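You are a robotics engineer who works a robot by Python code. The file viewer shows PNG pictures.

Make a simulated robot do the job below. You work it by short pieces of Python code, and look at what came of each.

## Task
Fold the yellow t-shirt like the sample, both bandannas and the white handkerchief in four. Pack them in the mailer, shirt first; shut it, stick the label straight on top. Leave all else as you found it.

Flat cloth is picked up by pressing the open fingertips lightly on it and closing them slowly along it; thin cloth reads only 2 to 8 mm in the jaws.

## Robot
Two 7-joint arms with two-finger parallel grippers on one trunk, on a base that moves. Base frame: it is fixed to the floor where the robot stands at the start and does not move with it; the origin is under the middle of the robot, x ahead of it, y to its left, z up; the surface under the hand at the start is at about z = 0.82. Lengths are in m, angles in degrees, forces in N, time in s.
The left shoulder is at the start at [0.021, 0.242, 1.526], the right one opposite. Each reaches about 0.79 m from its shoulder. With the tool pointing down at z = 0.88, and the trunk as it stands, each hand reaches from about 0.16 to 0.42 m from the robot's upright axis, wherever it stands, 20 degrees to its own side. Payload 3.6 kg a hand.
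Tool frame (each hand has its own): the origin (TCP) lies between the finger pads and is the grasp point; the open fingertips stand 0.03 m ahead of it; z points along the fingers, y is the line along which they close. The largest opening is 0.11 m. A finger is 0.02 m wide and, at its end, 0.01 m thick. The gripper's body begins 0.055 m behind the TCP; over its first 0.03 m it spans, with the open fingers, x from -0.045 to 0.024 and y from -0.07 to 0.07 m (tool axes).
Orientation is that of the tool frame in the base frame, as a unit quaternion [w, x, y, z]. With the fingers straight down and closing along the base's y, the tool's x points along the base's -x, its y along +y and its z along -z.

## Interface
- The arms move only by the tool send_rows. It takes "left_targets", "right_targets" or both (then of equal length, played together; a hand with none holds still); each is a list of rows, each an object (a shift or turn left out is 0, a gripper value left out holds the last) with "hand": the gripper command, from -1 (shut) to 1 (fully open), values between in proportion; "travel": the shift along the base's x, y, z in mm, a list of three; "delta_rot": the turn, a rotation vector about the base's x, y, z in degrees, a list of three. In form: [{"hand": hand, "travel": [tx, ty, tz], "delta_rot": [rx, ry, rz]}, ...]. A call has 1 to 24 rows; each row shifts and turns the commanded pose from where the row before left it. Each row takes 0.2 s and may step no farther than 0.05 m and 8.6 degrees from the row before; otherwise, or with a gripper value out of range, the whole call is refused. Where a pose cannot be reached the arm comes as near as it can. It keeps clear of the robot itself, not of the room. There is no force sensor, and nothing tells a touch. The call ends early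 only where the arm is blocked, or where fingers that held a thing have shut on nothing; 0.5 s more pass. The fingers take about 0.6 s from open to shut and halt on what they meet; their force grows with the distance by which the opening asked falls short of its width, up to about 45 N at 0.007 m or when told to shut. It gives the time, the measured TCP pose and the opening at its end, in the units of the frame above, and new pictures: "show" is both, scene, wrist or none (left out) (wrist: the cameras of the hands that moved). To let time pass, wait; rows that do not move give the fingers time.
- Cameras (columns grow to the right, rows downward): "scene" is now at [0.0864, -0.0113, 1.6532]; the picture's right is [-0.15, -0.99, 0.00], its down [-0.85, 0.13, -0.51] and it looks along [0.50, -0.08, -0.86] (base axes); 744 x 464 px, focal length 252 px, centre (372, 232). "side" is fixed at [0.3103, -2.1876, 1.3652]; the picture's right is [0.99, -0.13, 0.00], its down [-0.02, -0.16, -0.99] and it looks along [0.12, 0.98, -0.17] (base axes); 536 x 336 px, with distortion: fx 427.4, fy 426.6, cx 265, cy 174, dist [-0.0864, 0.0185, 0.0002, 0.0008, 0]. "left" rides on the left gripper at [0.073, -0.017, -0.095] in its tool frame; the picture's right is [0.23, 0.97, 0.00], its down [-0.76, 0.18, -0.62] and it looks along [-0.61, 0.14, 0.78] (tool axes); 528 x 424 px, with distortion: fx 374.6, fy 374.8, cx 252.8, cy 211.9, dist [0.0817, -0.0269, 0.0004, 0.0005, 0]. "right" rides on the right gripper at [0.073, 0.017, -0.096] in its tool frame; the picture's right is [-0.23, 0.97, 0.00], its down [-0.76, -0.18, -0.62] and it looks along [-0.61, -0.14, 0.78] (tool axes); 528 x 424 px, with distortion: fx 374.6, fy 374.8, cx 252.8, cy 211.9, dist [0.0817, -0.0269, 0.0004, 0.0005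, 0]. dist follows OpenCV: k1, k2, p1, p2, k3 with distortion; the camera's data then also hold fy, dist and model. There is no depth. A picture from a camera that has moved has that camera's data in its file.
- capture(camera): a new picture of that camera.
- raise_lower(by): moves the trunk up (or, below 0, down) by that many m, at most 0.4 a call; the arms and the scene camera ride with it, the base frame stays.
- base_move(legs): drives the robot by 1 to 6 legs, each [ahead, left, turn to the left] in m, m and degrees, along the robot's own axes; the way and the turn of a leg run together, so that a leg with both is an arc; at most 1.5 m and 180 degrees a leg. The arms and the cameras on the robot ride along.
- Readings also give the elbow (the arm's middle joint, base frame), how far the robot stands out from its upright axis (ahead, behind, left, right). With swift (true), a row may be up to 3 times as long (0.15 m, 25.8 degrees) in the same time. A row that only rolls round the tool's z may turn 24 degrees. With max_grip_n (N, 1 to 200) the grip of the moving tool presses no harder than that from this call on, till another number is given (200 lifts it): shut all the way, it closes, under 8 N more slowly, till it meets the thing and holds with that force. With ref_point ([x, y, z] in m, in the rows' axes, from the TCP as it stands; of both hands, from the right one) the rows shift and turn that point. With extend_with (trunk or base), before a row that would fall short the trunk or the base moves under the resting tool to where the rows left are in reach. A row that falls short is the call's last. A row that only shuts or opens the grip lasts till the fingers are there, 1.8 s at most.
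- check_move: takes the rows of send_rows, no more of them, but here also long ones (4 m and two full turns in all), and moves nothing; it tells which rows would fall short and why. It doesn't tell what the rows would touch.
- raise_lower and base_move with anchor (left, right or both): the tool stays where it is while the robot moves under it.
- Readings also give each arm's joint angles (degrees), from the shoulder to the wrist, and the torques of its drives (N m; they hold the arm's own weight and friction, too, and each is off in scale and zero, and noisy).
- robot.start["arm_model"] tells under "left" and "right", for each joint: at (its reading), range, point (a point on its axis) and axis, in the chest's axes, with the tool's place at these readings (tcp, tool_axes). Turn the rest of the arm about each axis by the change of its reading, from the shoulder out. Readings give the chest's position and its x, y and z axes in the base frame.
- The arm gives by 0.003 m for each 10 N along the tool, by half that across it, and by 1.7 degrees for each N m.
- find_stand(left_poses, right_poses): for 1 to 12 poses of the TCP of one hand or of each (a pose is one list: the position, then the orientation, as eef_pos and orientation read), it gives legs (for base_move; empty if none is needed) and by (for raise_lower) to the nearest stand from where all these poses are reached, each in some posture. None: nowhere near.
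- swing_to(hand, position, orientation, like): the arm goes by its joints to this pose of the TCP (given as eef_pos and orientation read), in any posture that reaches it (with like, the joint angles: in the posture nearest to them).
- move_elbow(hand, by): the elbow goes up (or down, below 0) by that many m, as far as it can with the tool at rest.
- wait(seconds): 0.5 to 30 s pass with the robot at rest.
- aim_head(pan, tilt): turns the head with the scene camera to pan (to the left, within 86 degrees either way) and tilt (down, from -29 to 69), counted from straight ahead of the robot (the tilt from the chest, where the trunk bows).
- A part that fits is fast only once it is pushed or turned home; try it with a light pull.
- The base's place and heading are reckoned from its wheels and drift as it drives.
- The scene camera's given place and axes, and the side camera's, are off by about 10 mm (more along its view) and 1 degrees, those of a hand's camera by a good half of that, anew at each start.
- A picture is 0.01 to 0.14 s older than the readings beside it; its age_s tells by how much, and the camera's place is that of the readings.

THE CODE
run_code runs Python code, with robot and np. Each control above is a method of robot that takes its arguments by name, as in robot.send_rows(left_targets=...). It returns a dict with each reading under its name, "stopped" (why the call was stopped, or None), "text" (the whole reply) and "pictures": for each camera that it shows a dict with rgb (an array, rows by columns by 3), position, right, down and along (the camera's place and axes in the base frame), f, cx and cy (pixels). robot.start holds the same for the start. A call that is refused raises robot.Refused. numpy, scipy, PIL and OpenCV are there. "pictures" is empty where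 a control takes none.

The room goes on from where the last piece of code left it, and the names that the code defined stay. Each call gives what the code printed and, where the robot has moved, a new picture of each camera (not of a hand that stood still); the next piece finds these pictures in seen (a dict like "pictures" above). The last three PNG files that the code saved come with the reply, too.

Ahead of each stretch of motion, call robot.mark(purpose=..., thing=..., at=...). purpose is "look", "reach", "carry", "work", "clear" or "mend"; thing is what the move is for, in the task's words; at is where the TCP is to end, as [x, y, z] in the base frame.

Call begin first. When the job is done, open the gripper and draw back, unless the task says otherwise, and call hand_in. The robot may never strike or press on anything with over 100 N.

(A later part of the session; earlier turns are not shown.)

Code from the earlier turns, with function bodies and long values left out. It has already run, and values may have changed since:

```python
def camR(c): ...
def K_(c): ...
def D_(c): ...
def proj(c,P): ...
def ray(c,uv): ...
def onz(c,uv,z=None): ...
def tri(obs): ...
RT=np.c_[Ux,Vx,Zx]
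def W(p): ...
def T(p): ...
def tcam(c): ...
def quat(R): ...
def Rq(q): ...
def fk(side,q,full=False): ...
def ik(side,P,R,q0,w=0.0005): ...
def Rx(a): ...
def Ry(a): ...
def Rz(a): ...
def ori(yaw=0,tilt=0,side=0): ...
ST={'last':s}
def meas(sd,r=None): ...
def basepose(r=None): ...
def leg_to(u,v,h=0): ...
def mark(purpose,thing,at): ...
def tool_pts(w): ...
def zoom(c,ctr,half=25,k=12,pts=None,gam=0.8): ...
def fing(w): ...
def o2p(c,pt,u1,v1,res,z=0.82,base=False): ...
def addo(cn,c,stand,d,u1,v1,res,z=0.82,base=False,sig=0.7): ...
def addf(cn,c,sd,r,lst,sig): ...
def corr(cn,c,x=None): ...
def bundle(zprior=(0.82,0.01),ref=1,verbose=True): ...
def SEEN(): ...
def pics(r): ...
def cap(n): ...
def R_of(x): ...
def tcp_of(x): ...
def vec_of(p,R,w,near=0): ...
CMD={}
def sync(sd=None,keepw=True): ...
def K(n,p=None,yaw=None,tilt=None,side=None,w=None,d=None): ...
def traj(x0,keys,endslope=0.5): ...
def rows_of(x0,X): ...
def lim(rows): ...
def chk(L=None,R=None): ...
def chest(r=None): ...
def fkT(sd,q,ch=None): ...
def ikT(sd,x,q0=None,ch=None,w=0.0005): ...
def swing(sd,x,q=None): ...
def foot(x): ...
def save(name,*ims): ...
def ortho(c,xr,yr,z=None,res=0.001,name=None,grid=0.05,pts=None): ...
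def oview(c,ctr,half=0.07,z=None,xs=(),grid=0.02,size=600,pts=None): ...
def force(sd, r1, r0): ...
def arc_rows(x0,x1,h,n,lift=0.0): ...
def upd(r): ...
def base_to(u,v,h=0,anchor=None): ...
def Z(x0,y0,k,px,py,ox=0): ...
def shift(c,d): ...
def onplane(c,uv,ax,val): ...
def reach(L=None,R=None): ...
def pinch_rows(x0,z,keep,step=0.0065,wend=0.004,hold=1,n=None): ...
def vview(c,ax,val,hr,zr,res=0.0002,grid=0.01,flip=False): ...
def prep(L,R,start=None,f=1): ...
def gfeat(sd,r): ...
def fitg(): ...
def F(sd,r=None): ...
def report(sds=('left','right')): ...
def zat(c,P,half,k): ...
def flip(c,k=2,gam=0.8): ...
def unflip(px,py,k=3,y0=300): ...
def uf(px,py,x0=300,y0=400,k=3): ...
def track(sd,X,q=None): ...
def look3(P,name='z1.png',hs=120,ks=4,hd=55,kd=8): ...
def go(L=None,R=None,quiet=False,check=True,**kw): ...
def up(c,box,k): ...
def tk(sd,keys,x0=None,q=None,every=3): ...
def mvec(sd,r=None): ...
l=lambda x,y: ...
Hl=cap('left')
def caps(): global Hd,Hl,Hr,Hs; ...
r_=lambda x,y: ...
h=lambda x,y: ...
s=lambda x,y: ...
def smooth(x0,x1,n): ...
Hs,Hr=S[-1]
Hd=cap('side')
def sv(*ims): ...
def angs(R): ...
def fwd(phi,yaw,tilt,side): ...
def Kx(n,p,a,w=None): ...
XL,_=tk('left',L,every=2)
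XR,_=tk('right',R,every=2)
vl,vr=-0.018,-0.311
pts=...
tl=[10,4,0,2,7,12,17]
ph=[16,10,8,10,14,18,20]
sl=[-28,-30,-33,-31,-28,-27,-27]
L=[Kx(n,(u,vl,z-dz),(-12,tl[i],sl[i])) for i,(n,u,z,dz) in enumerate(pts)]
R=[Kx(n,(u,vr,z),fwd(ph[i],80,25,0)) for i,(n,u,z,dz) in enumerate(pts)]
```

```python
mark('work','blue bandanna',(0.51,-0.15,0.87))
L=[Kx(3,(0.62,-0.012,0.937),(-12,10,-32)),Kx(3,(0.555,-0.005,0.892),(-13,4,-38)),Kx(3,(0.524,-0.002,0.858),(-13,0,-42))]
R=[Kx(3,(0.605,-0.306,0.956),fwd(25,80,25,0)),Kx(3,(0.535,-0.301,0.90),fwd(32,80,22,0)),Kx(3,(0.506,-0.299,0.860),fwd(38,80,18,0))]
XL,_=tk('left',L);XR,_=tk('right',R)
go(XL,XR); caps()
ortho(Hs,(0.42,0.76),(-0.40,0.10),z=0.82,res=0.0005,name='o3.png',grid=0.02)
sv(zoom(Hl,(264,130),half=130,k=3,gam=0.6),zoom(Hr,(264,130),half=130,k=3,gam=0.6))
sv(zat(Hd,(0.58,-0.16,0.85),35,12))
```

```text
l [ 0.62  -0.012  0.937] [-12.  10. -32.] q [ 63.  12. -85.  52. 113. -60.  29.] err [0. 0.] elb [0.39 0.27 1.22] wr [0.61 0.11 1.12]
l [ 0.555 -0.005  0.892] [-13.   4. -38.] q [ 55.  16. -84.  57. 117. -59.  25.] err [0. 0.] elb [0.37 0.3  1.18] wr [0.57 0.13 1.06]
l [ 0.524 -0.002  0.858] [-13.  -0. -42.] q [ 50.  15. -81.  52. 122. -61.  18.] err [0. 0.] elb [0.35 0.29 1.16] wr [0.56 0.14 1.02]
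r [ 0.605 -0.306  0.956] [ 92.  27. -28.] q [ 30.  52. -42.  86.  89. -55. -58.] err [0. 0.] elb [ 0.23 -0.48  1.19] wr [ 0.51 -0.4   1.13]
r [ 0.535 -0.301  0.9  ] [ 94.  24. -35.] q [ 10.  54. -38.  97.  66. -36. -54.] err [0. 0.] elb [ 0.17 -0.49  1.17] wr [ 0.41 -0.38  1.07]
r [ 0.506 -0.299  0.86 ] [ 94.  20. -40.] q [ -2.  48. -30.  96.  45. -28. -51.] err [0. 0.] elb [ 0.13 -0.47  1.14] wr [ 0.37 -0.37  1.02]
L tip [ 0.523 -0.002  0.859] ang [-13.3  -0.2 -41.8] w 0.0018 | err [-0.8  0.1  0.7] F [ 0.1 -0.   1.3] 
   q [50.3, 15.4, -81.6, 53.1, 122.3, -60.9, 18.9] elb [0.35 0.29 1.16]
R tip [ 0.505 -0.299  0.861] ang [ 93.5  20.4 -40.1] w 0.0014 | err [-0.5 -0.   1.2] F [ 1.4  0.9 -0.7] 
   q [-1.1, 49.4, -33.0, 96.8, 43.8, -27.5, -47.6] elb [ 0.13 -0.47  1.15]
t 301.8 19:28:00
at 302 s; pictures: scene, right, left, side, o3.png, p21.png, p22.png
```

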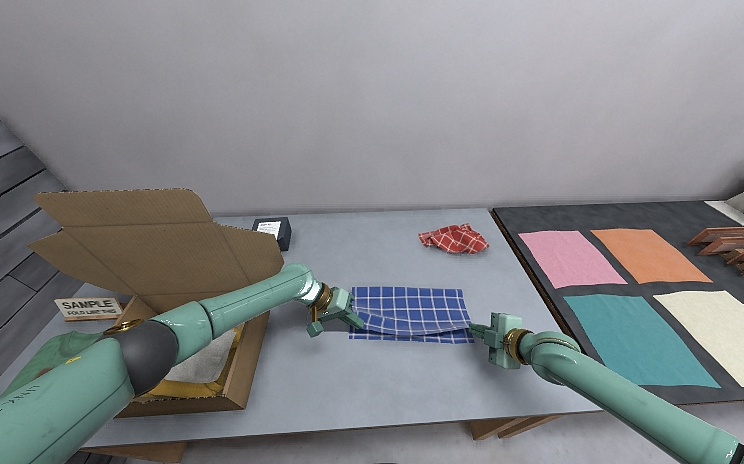

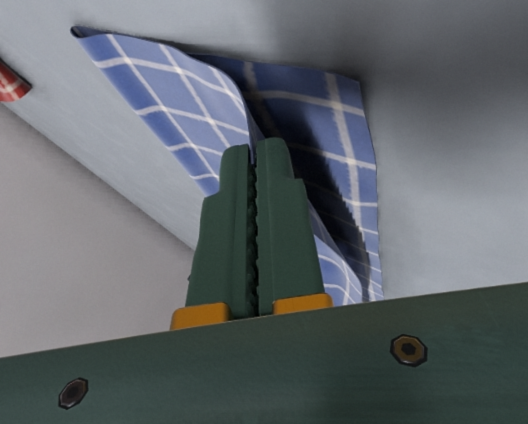

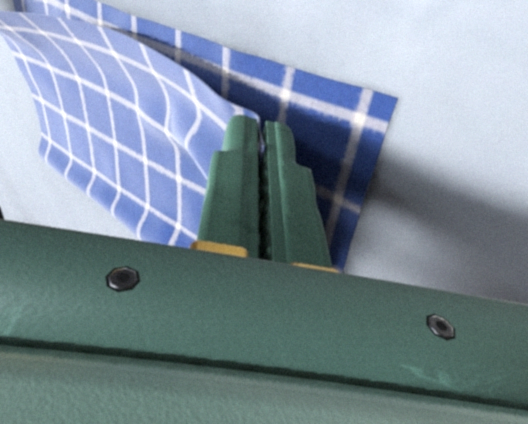

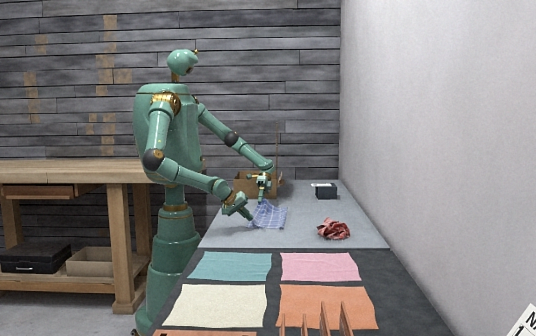

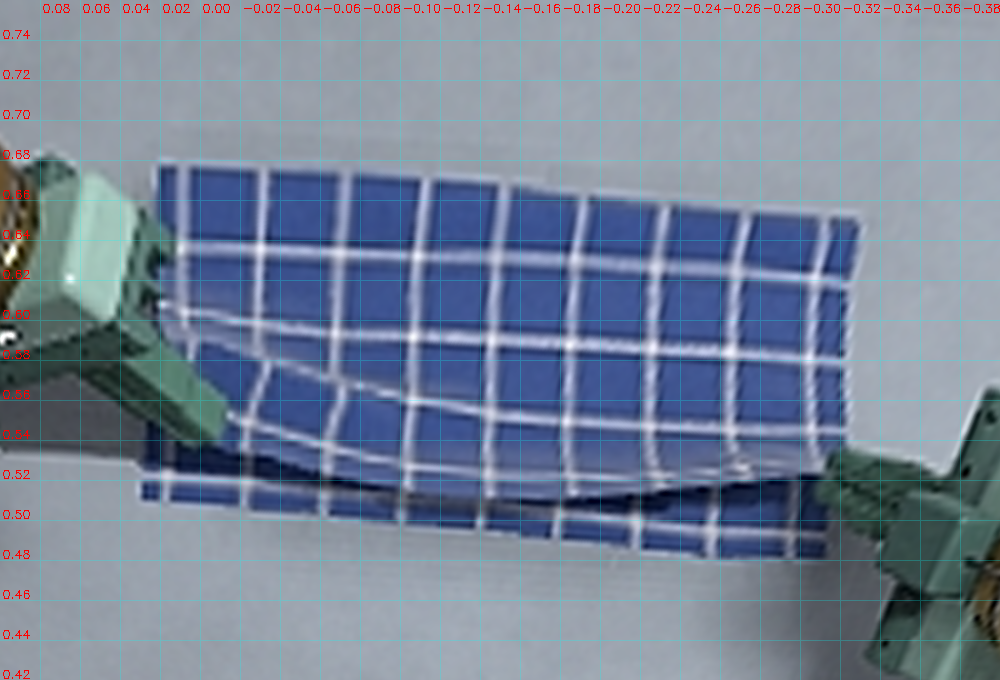

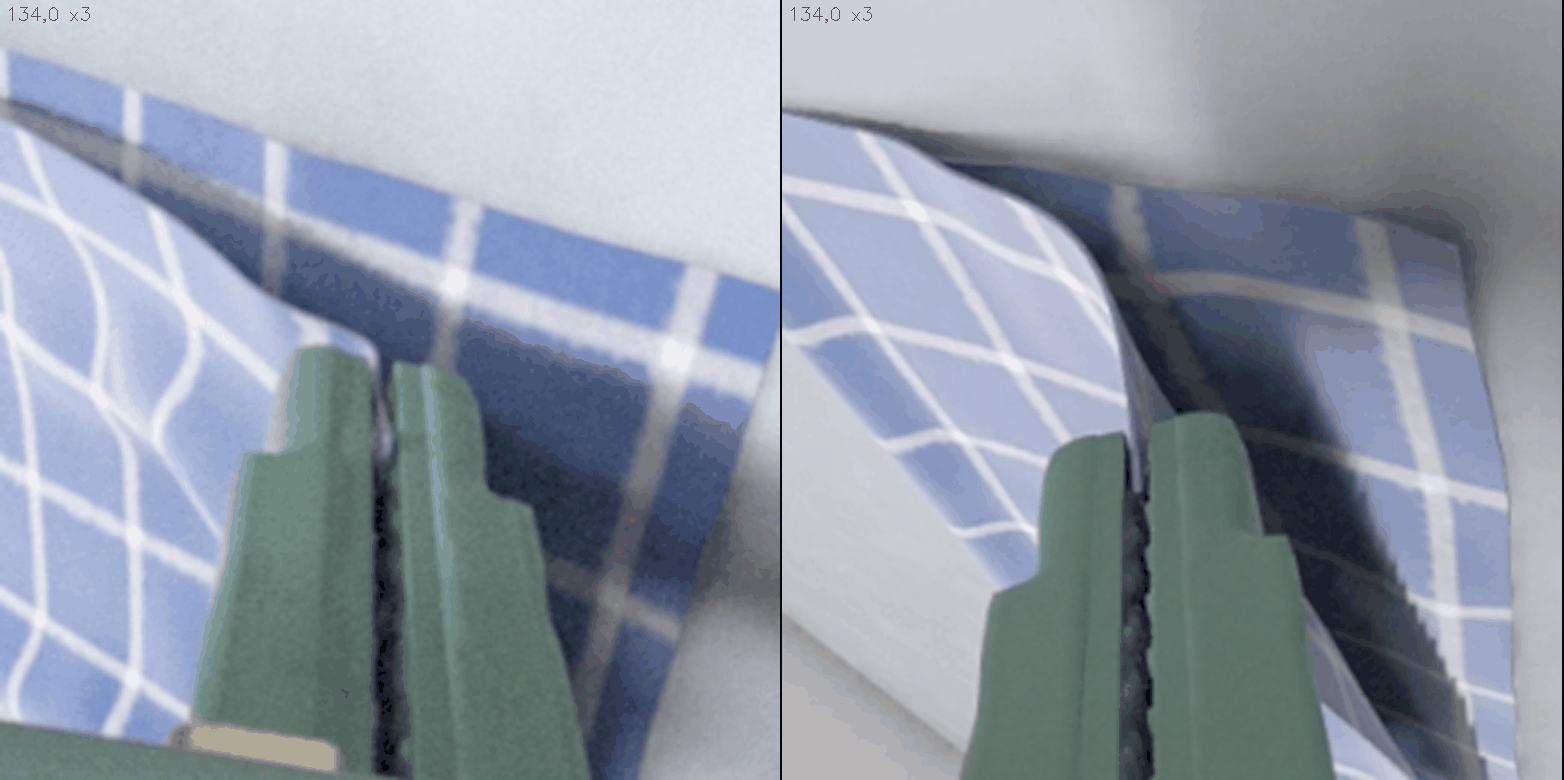

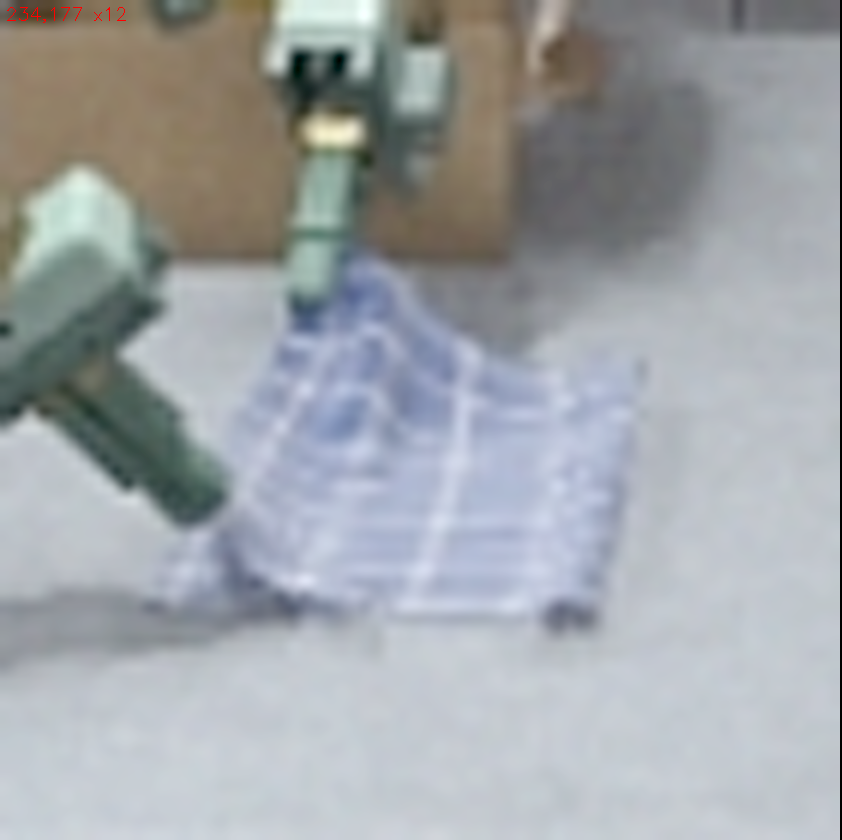

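```python
aL=(-13,0,-43); aR=fwd(39,80,16,0)
pL=np.array([0.513,-0.004,0.837]); pR=np.array([0.493,-0.299,0.841])
zL=ori(*aL)[:,2]; zR=ori(*aR)[:,2]
XL=traj(CMD['left'],[Kx(3,pL,aL)]); XR=traj(CMD['right'],[Kx(3,pR,aR)])
go(XL,XR)
mark('clear','blue bandanna',(0.50,-0.15,0.93))
L=[K(1,w=0.016),K(3,p=pL-0.045*zL+[0,0.012,0],w=0.02),K(4,p=(0.54,0.0,0.95),side=-20,w=0.04)]
R=[K(1,w=0.016),K(3,p=pR-0.04*zR+[-0.008,0,0],w=0.02),K(4,p=(0.46,-0.36,0.95),yaw=70,tilt=15,side=-20,w=0.04)]
go(L,R); caps()
ortho(Hs,(0.42,0.76),(-0.40,0.10),z=0.822,res=0.0005,name='o4.png',grid=0.02)
sv(zat(Hd,(0.58,-0.16,0.85),35,12))
```

```text
L tip [ 0.512 -0.004  0.838] ang [-13.3  -0.2 -42.7] w 0.0018 | err [-0.5 -0.3  1. ] F [-0.2 -0.2  1.3] 
   q [47.5, 13.6, -80.1, 49.2, 122.7, -60.2, 14.3] elb [0.34 0.28 1.15]
R tip [ 0.492 -0.299  0.842] ang [ 92.7  18.8 -40.6] w 0.0014 | err [-0.9  0.   1.1] F [ 0.7  0.4 -0.3] 
   q [-4.9, 45.9, -30.3, 95.5, 37.3, -26.3, -47.0] elb [ 0.12 -0.46  1.14]
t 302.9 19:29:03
stretched 8 -> 9
L tip [ 0.54  -0.     0.952] ang [-12.8  -0.2 -19.8] w 0.0400 | err [-0.4 -0.1  1.8] F [ 0.6 -0.6  0.5] 
   q [71.5, 17.1, -97.6, 75.5, 107.5, -68.2, 62.0] elb [0.41 0.3  1.25]
R tip [ 0.459 -0.36   0.951] ang [ 69.8  15.2 -19.7] w 0.0396 | err [-0.9 -0.5  0.7] F [ 2.4  0.6 -2.7] 
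   q [-7.9, 62.1, -16.3, 118.3, 63.4, -68.5, -13.0] elb [ 0.12 -0.52  1.21]
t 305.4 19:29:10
at 305 s; pictures: scene, right, left, side, o4.png, p23.png
```

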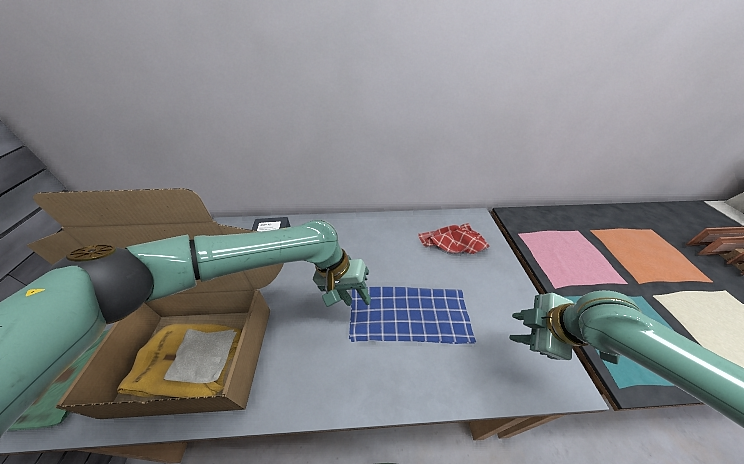

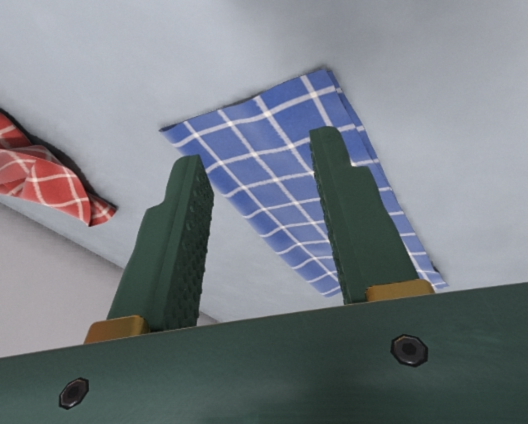

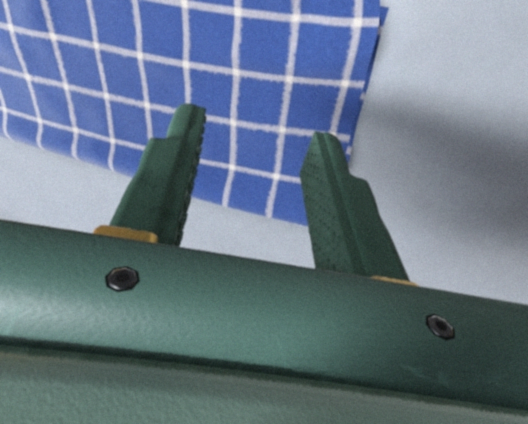

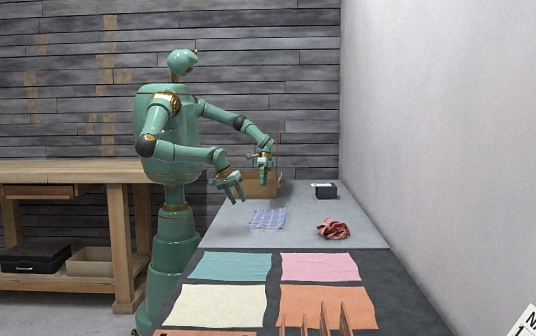

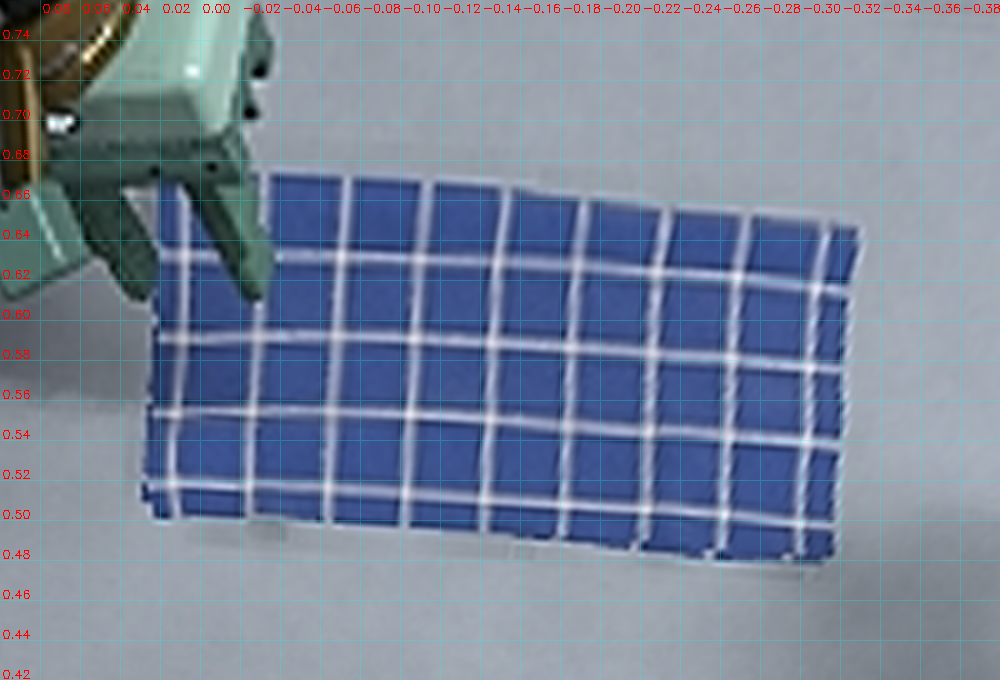

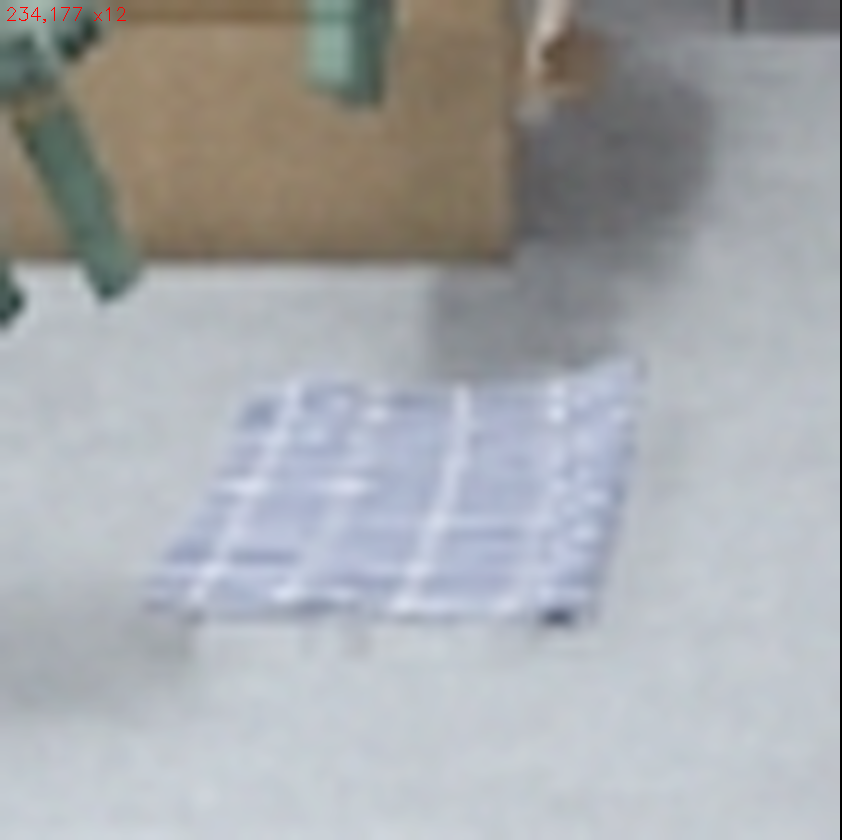

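```python
Pr=np.array([0.88,-0.35,0.84])
sv(zat(Hs,Pr,45,11),zoom(Hr,(60,170),half=70,k=6,gam=0.7))
sv(zat(Hd,Pr,25,16))
print(robot.find_stand(left_poses=[list(W(tcp_of(np.array([0.585,-0.148,0.82,-4,0,0,0]))))+list(quat(RT@ori(-4,0,0)))]))
print(ST['last']['text'][-900:])
```

```text
{'stopped': None, 'text': 'legs: [[0.075, -0.075, 0.0]]\nby: -0.2', 'legs': [[0.075, -0.075, 0.0]], 'by': -0.2, 'pictures': {}}
-0.169]
left_grip_width: 0.04
left_joint angles: [71.5, 17.1, -97.6, 75.5, 107.5, -68.2, 62.0]
left_joint torques: [15.32, -0.03, 9.58, 2.16, 0.12, -0.02, -0.14]
left_elbow: [0.447, 0.2351, 1.2541]
right_eef_pos: [0.3861, -0.428, 0.978]
right_orientation: [0.198, -0.476, 0.853, -0.08]
right_grip_width: 0.0396
right_joint angles: [-7.9, 62.1, -16.3, 118.3, 63.4, -68.5, -13.0]
right_joint torques: [5.78, 10.08, 6.29, 3.91, 0.04, 0.14, 0.03]
right_elbow: [0.0387, -0.5302, 1.2089]
left joints allow a turn about the tool's z of: [230.0, -140.0]
right joints allow a turn about the tool's z of: [220.0, -170.0]
trunk travel left (down, up): [-0.479, 0.284]
robot x, y, heading: [0.0891, -0.0167, -9.0]
stands out: [0.53, 0.3, 0.37, 0.59]
chest position: [0.0982, -0.0195, 1.3653]
chest axes: [[0.9873, -0.155, -0.0354], [0.1551, 0.9879, 0.0002], [0.035, -0.0057, 0.9994]]
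head pan, tilt: [-4.0, 44.0]
at 305 s; pictures: scene, side, p24.png, p25.png
```

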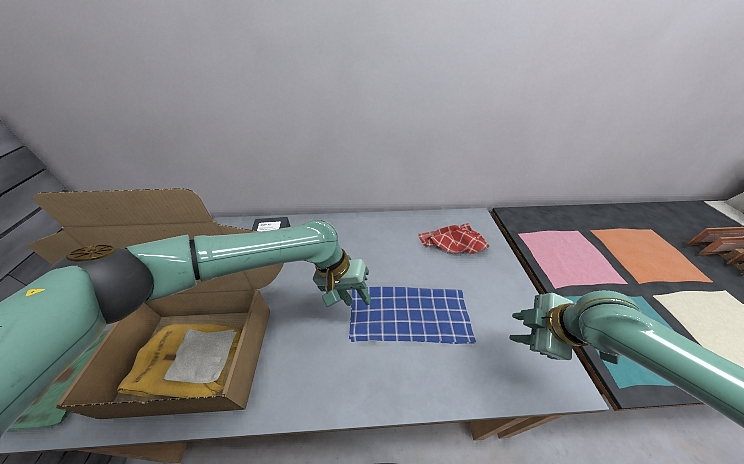

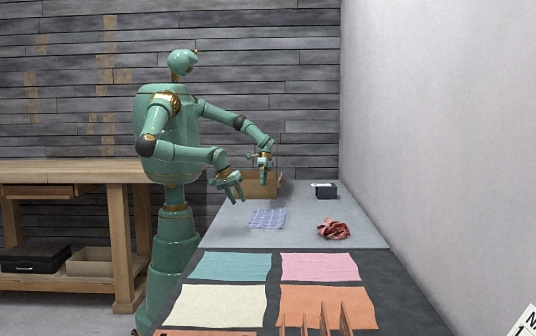

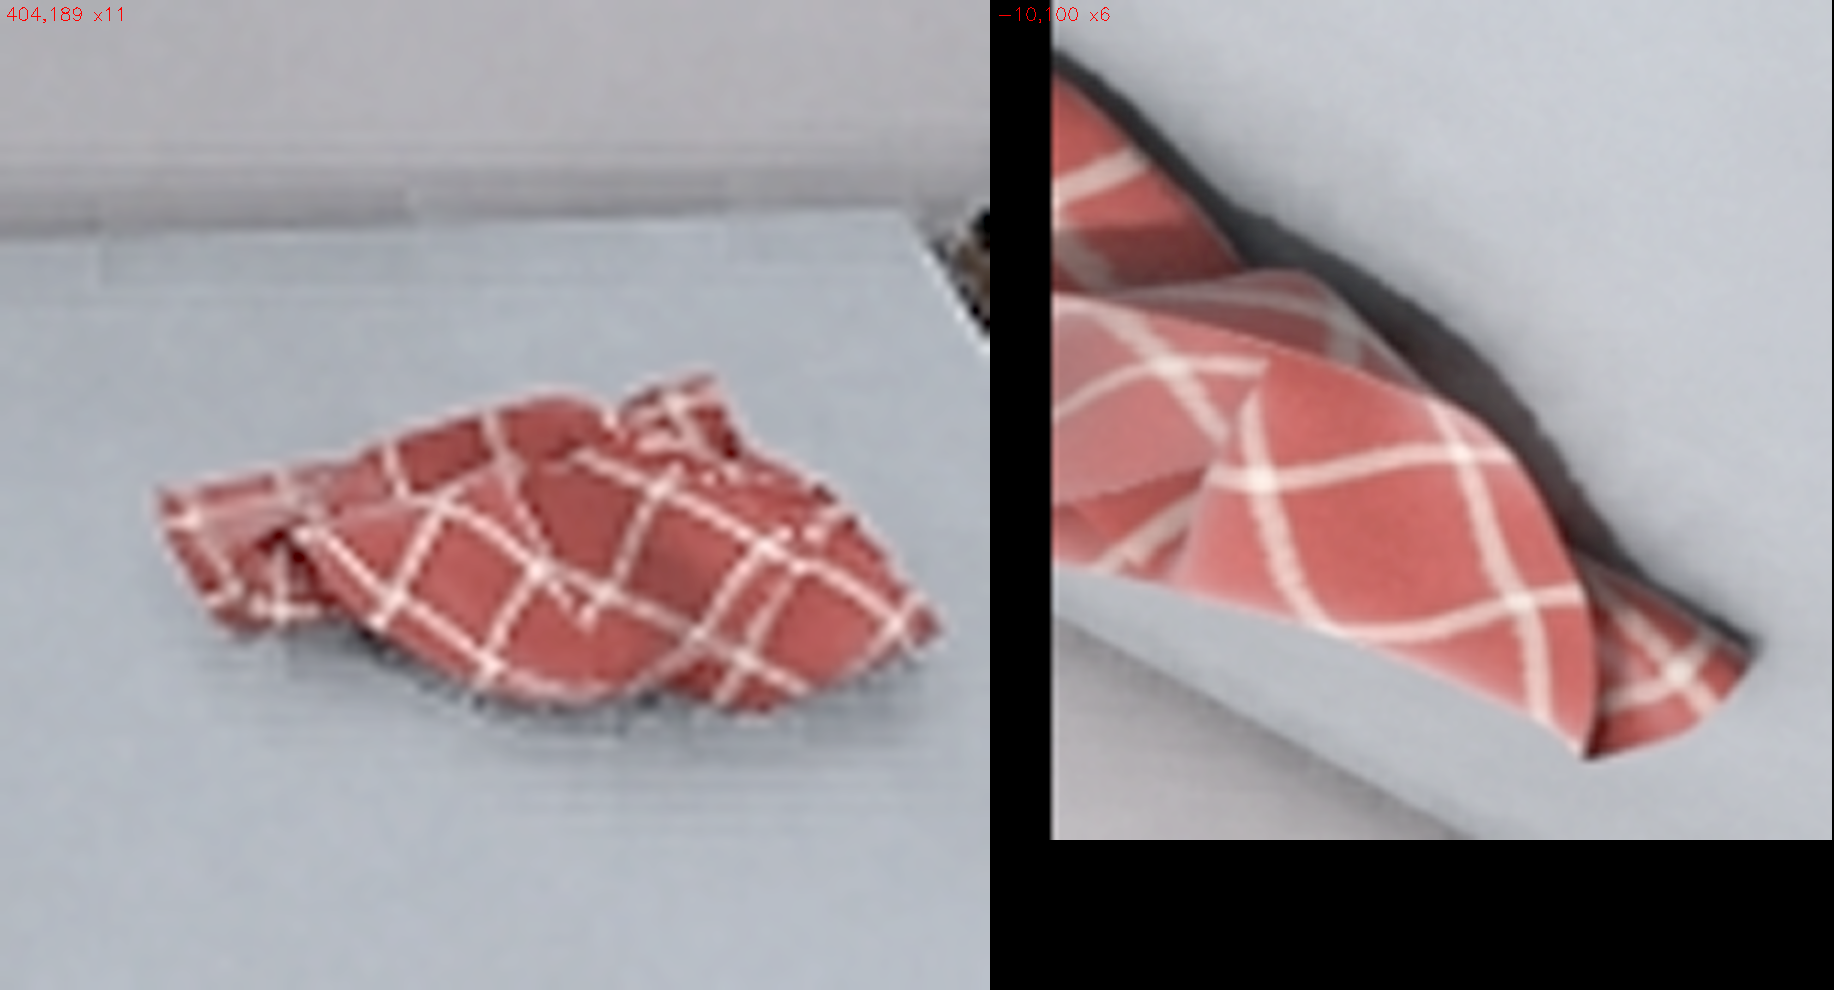

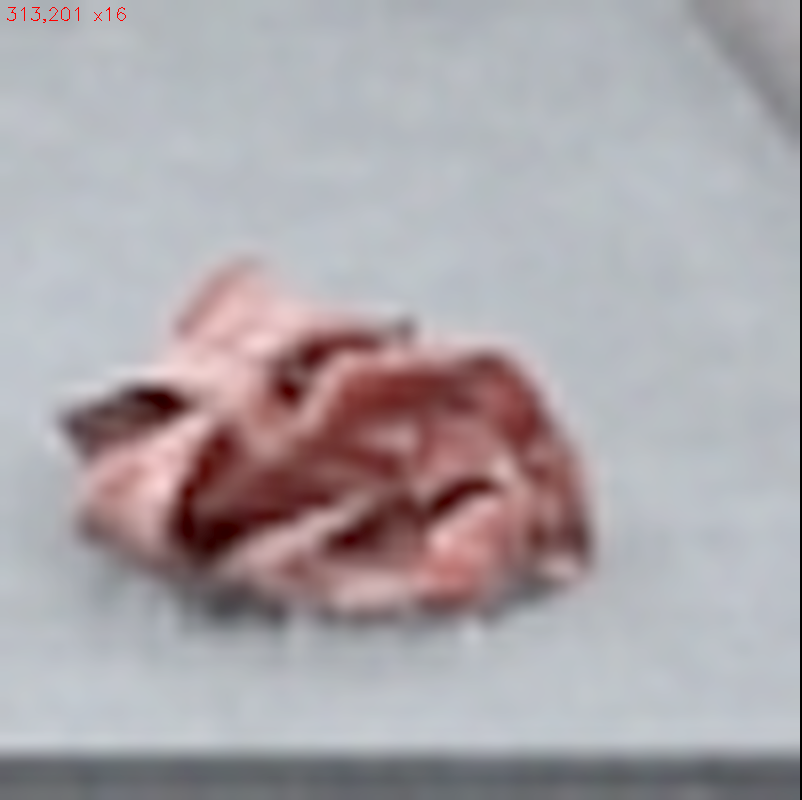

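```python
mark('reach','blue bandanna',(0.585,-0.148,0.85))
r=upd(robot.raise_lower(by=-0.18,anchor='both')); print(r['stopped']); sync(); report(); print(chest()[0],chest()[1][:,2])
for t in (0,8,15):
    print(t,np.round(track('left',[np.array([0.585,-0.148,0.82,-4,t,0.8,0.05])]),1))
caps()
ortho(Hs,(0.42,0.76),(-0.40,0.10),z=0.822,res=0.0005,name='o5.png',grid=0.02)
```

```text
None
L tip [ 0.54  -0.     0.952] ang [-13.1  -0.3 -19.9] w 0.0400 | err [0. 0. 0.] F [0. 1. 2.] 
   q [98.5, 25.2, -94.3, 100.3, 122.3, -80.9, 83.0] elb [0.46 0.34 1.18]
R tip [ 0.46  -0.36   0.952] ang [ 69.9  15.  -19.9] w 0.0396 | err [0. 0. 0.] F [-0.7 -0.1  0.5] 
   q [-30.0, 74.5, 37.2, 141.5, 96.5, -90.1, 1.1] elb [ 0.14 -0.55  1.12]
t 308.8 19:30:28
[ 0.141 -0.004  1.186] [ 0.149 -0.     0.989]
0 [[ 79.8 -22.  -90.   38.9 101.9 -95.8  87.4   1.6   1.7]]
8 [[  88.3  -20.5 -108.5   49.3  108.1  -83.3   93.7    0.     0. ]]
15 [[  89.5  -18.3 -110.6   58.5   98.9  -80.2  102.8    0.     0. ]]
at 309 s; pictures: scene, side, o5.png
```

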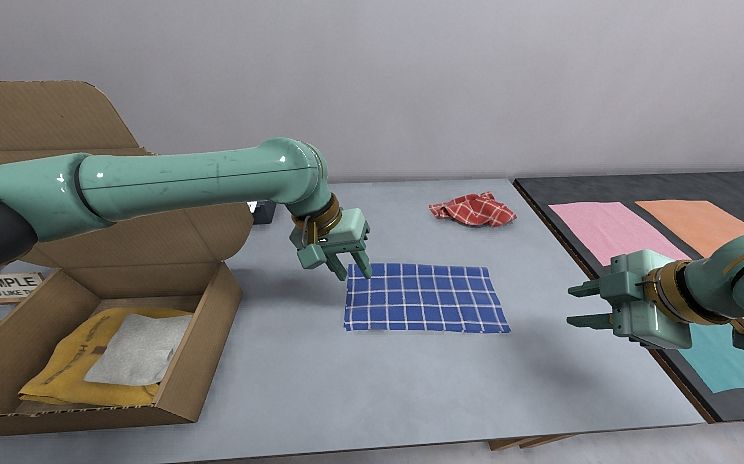

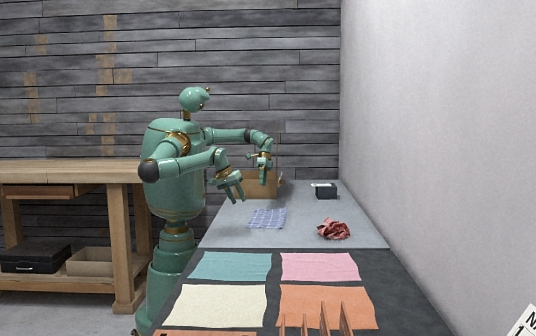

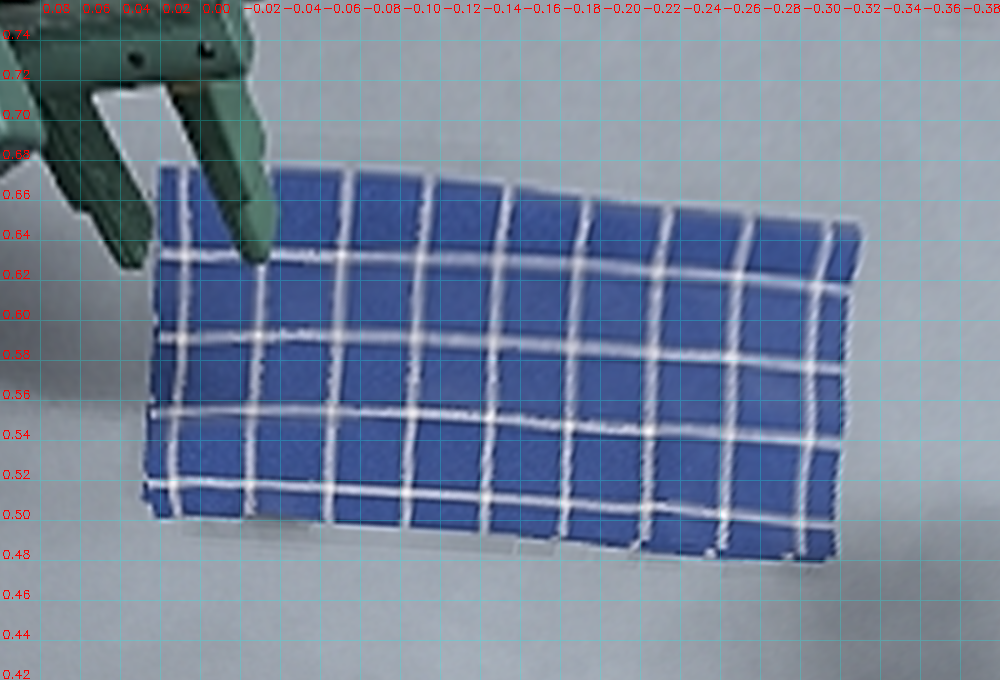

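```python
L=[K(5,p=(0.572,-0.115,0.875),yaw=-5,tilt=7,side=-3,w=0.05),K(4,p=(0.585,-0.148,0.8235),yaw=-4,tilt=9,side=0.8)]
print(reach(L)); 
go(L); F0=F('left'); Hl=cap('left'); Hs=cap('scene')
sv(zoom(Hl,(255,130),half=130,k=3,gam=0.7),zat(Hs,(0.585,-0.148,0.83),35,11))
```

```text
every row is in reach
L tip [ 0.585 -0.148  0.823] ang [-3.8  8.8  0.7] w 0.0497 | err [ 0.1  0.2 -0.5] F [-0.4  0.9  2.7] 
   q [88.8, -19.9, -108.4, 51.0, 107.2, -83.2, 95.2] elb [0.44 0.1  1.13]
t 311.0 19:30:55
at 311 s; pictures: scene, left, side, p26.png
```

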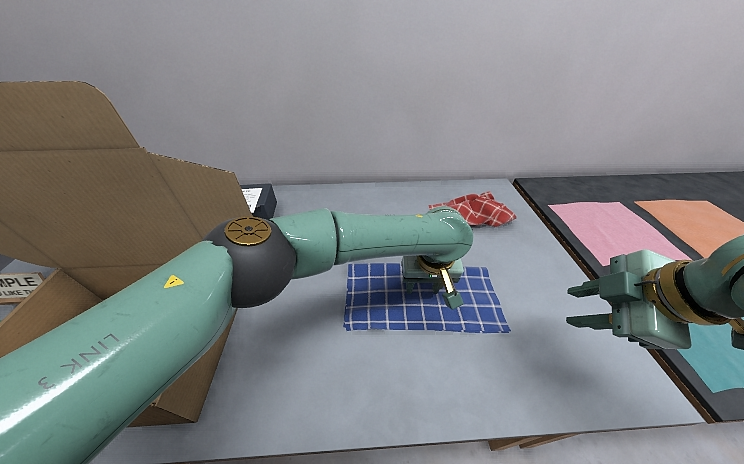

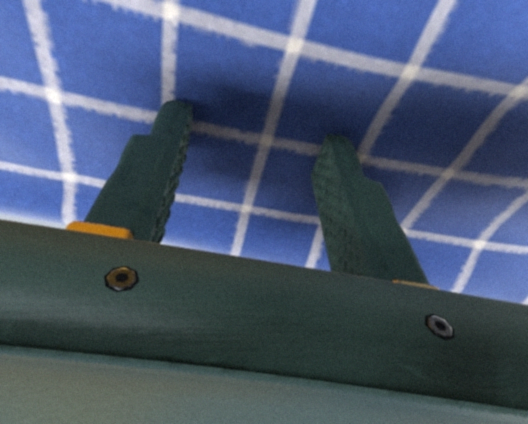

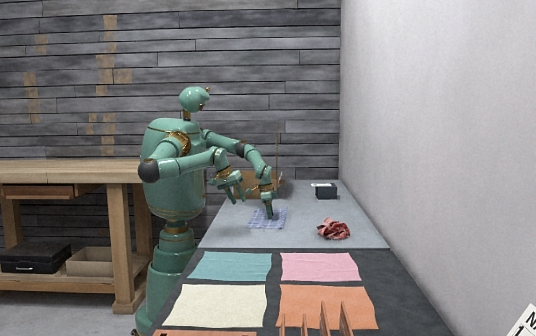

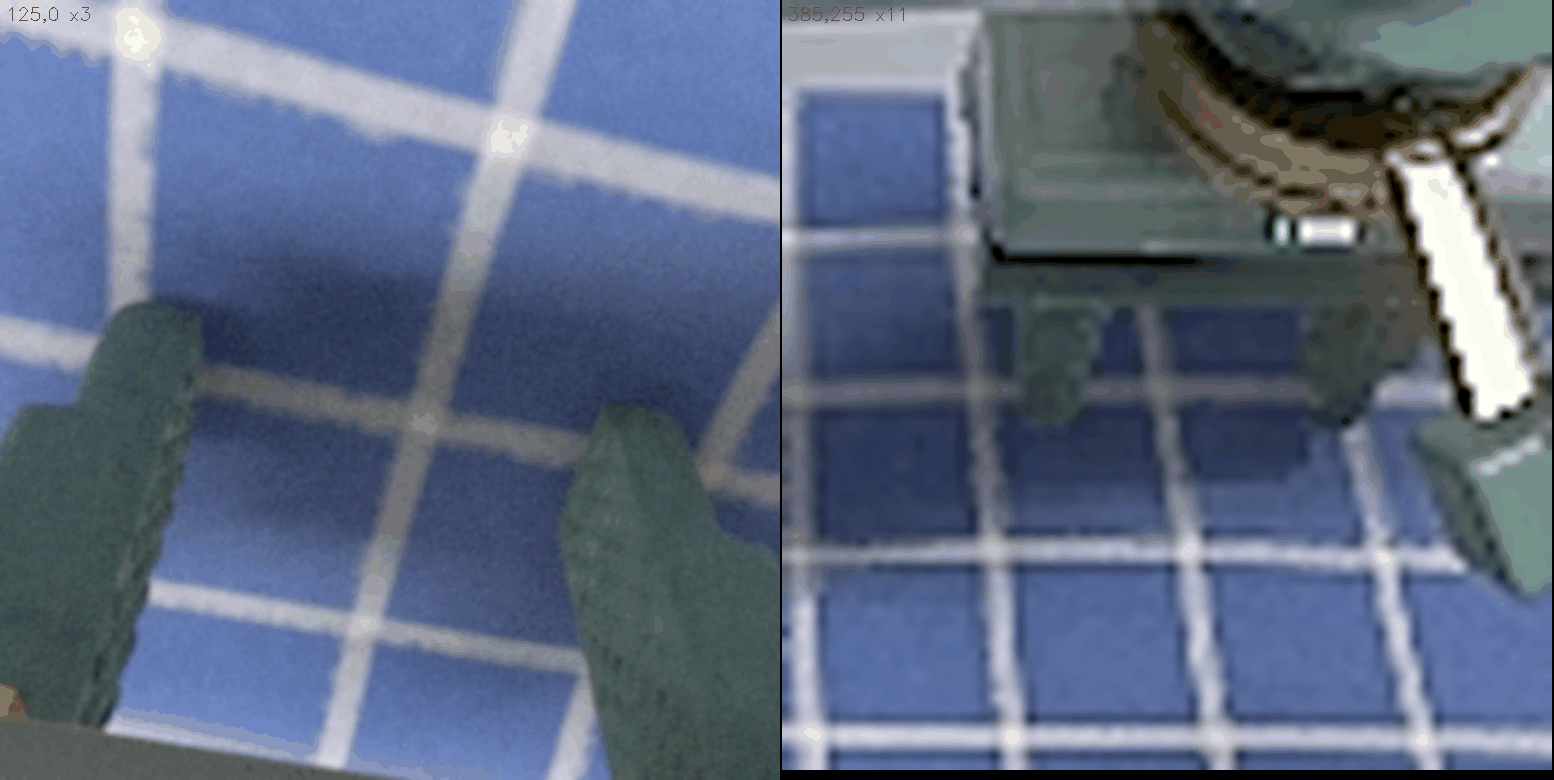

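```python
go([K(1,p=(0.585,-0.145,0.8235)),K(1,p=(0.585,-0.145,0.8205))]); print(F('left'))
```

```text
L tip [ 0.585 -0.145  0.821] ang [-3.8  8.9  0.6] w 0.0497 | err [-0.5  0.2  0.2] F [ 0.1 -0.2  3.7] 
   q [88.7, -19.1, -108.6, 52.1, 106.6, -82.7, 95.6] elb [0.44 0.11 1.12]
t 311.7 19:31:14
[ 0.1 -0.2  3.7]
at 312 s; pictures: scene, left, side
```

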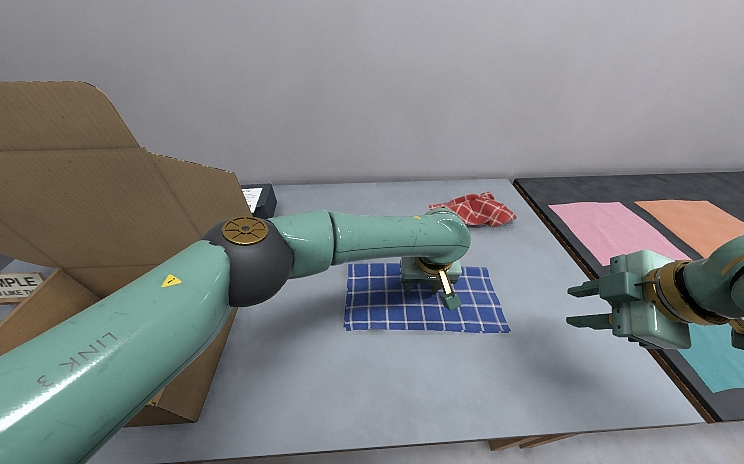

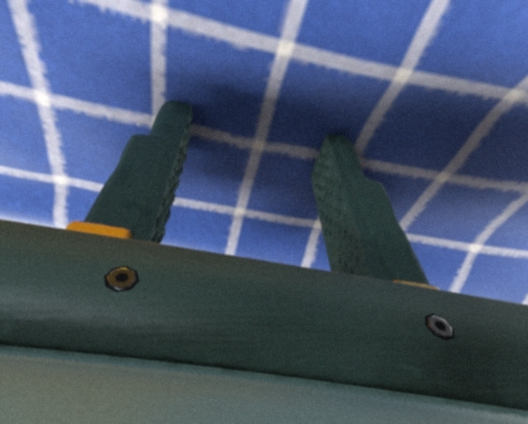

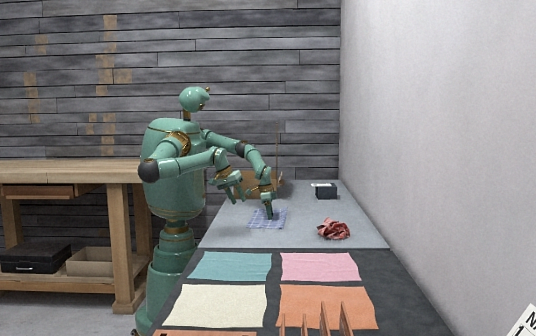

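```python
mark('work','blue bandanna',(0.585,-0.145,0.90))
go([K(1,p=(0.585,-0.145,0.8185))]); f=F('left')[2]
if f<14:
    z=0.8185-(0.001 if f<6 else 0)
    X=pinch_rows(CMD['left'],z,None)
    go(X); caps()
    ortho(Hs,(0.42,0.76),(-0.40,0.10),z=0.822,res=0.0005,name='o6.png',grid=0.02)
    sv(zoom(Hl,(255,130),half=130,k=3,gam=0.7),zat(Hd,(0.58,-0.16,0.85),35,11))
```

```text
L tip [ 0.585 -0.145  0.821] ang [-3.8  8.9  0.5] w 0.0497 | err [-0.3  0.1  2. ] F [-0.8  1.   8.3] 
   q [88.6, -19.2, -108.5, 51.8, 106.6, -82.6, 95.3] elb [0.44 0.11 1.12]
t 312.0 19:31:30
L tip [ 0.585 -0.145  0.821] ang [-4.   9.1  0.6] w 0.0018 | err [-0.2  0.1  2. ] F [ 0.5 -0.4  8.1] 
   q [88.6, -19.1, -108.5, 52.0, 106.5, -82.6, 95.2] elb [0.44 0.11 1.12]
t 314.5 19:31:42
at 315 s; pictures: scene, left, side, o6.png, p27.png
```

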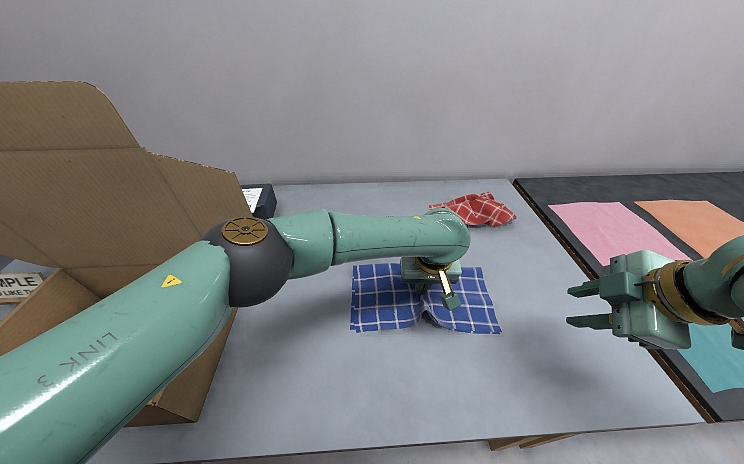

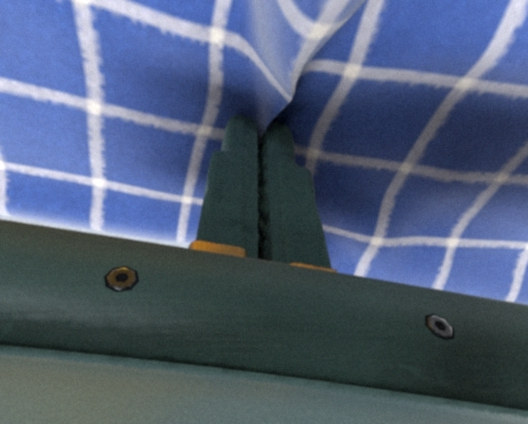

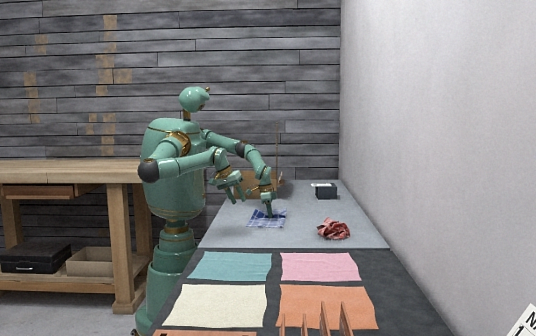

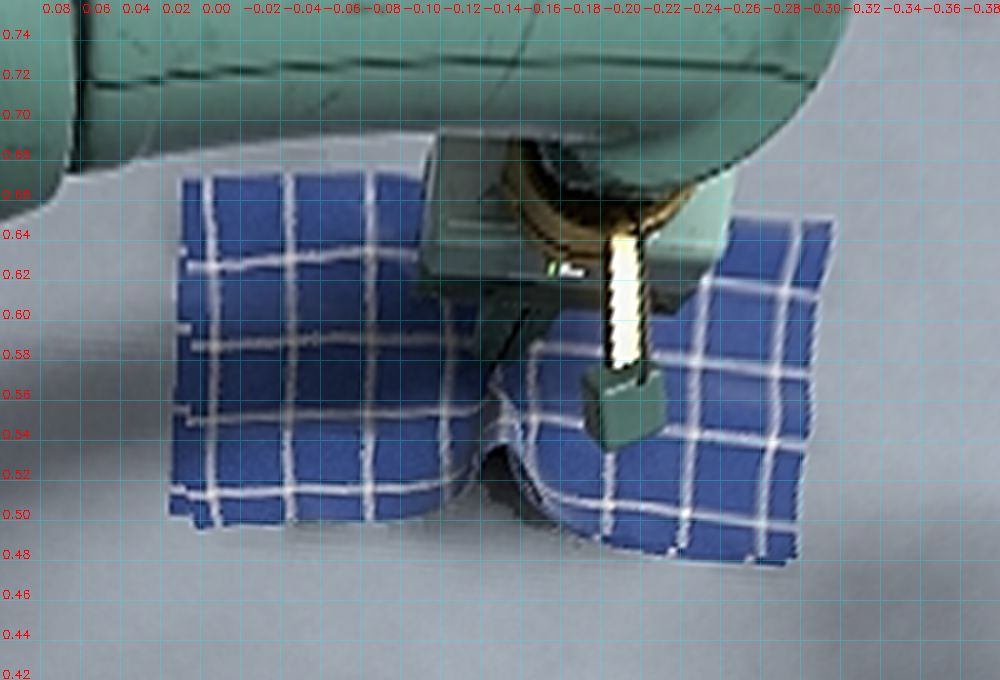

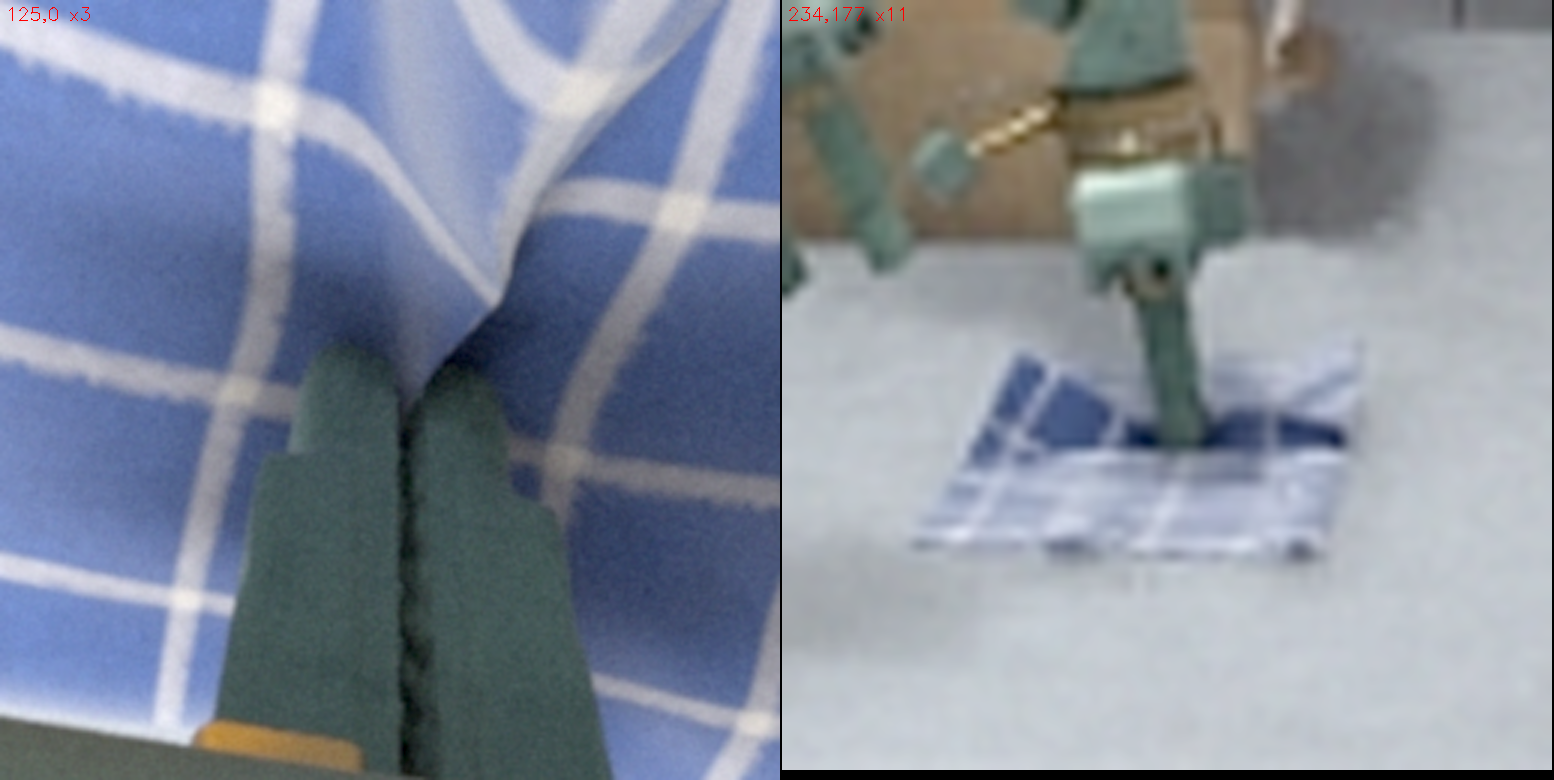

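```python
go([K(4,p=(0.578,-0.138,0.875),tilt=8)]); caps()
P=mvec('left')[:3]
sv(zat(Hs,P-[0.03,0,0.02],55,8),zat(Hd,P,30,14))
sv(Hr['rgb'],Hl['rgb'])
```

```text
L tip [ 0.578 -0.138  0.874] ang [-4.   8.   0.6] w 0.0018 | err [-0.1 -0.2 -0.8] F [0.1 0.6 1.9] 
   q [95.4, -15.2, -105.1, 61.3, 112.1, -88.5, 100.7] elb [0.45 0.13 1.16]
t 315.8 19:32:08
at 316 s; pictures: scene, left, side, p28.png, p29.png
```

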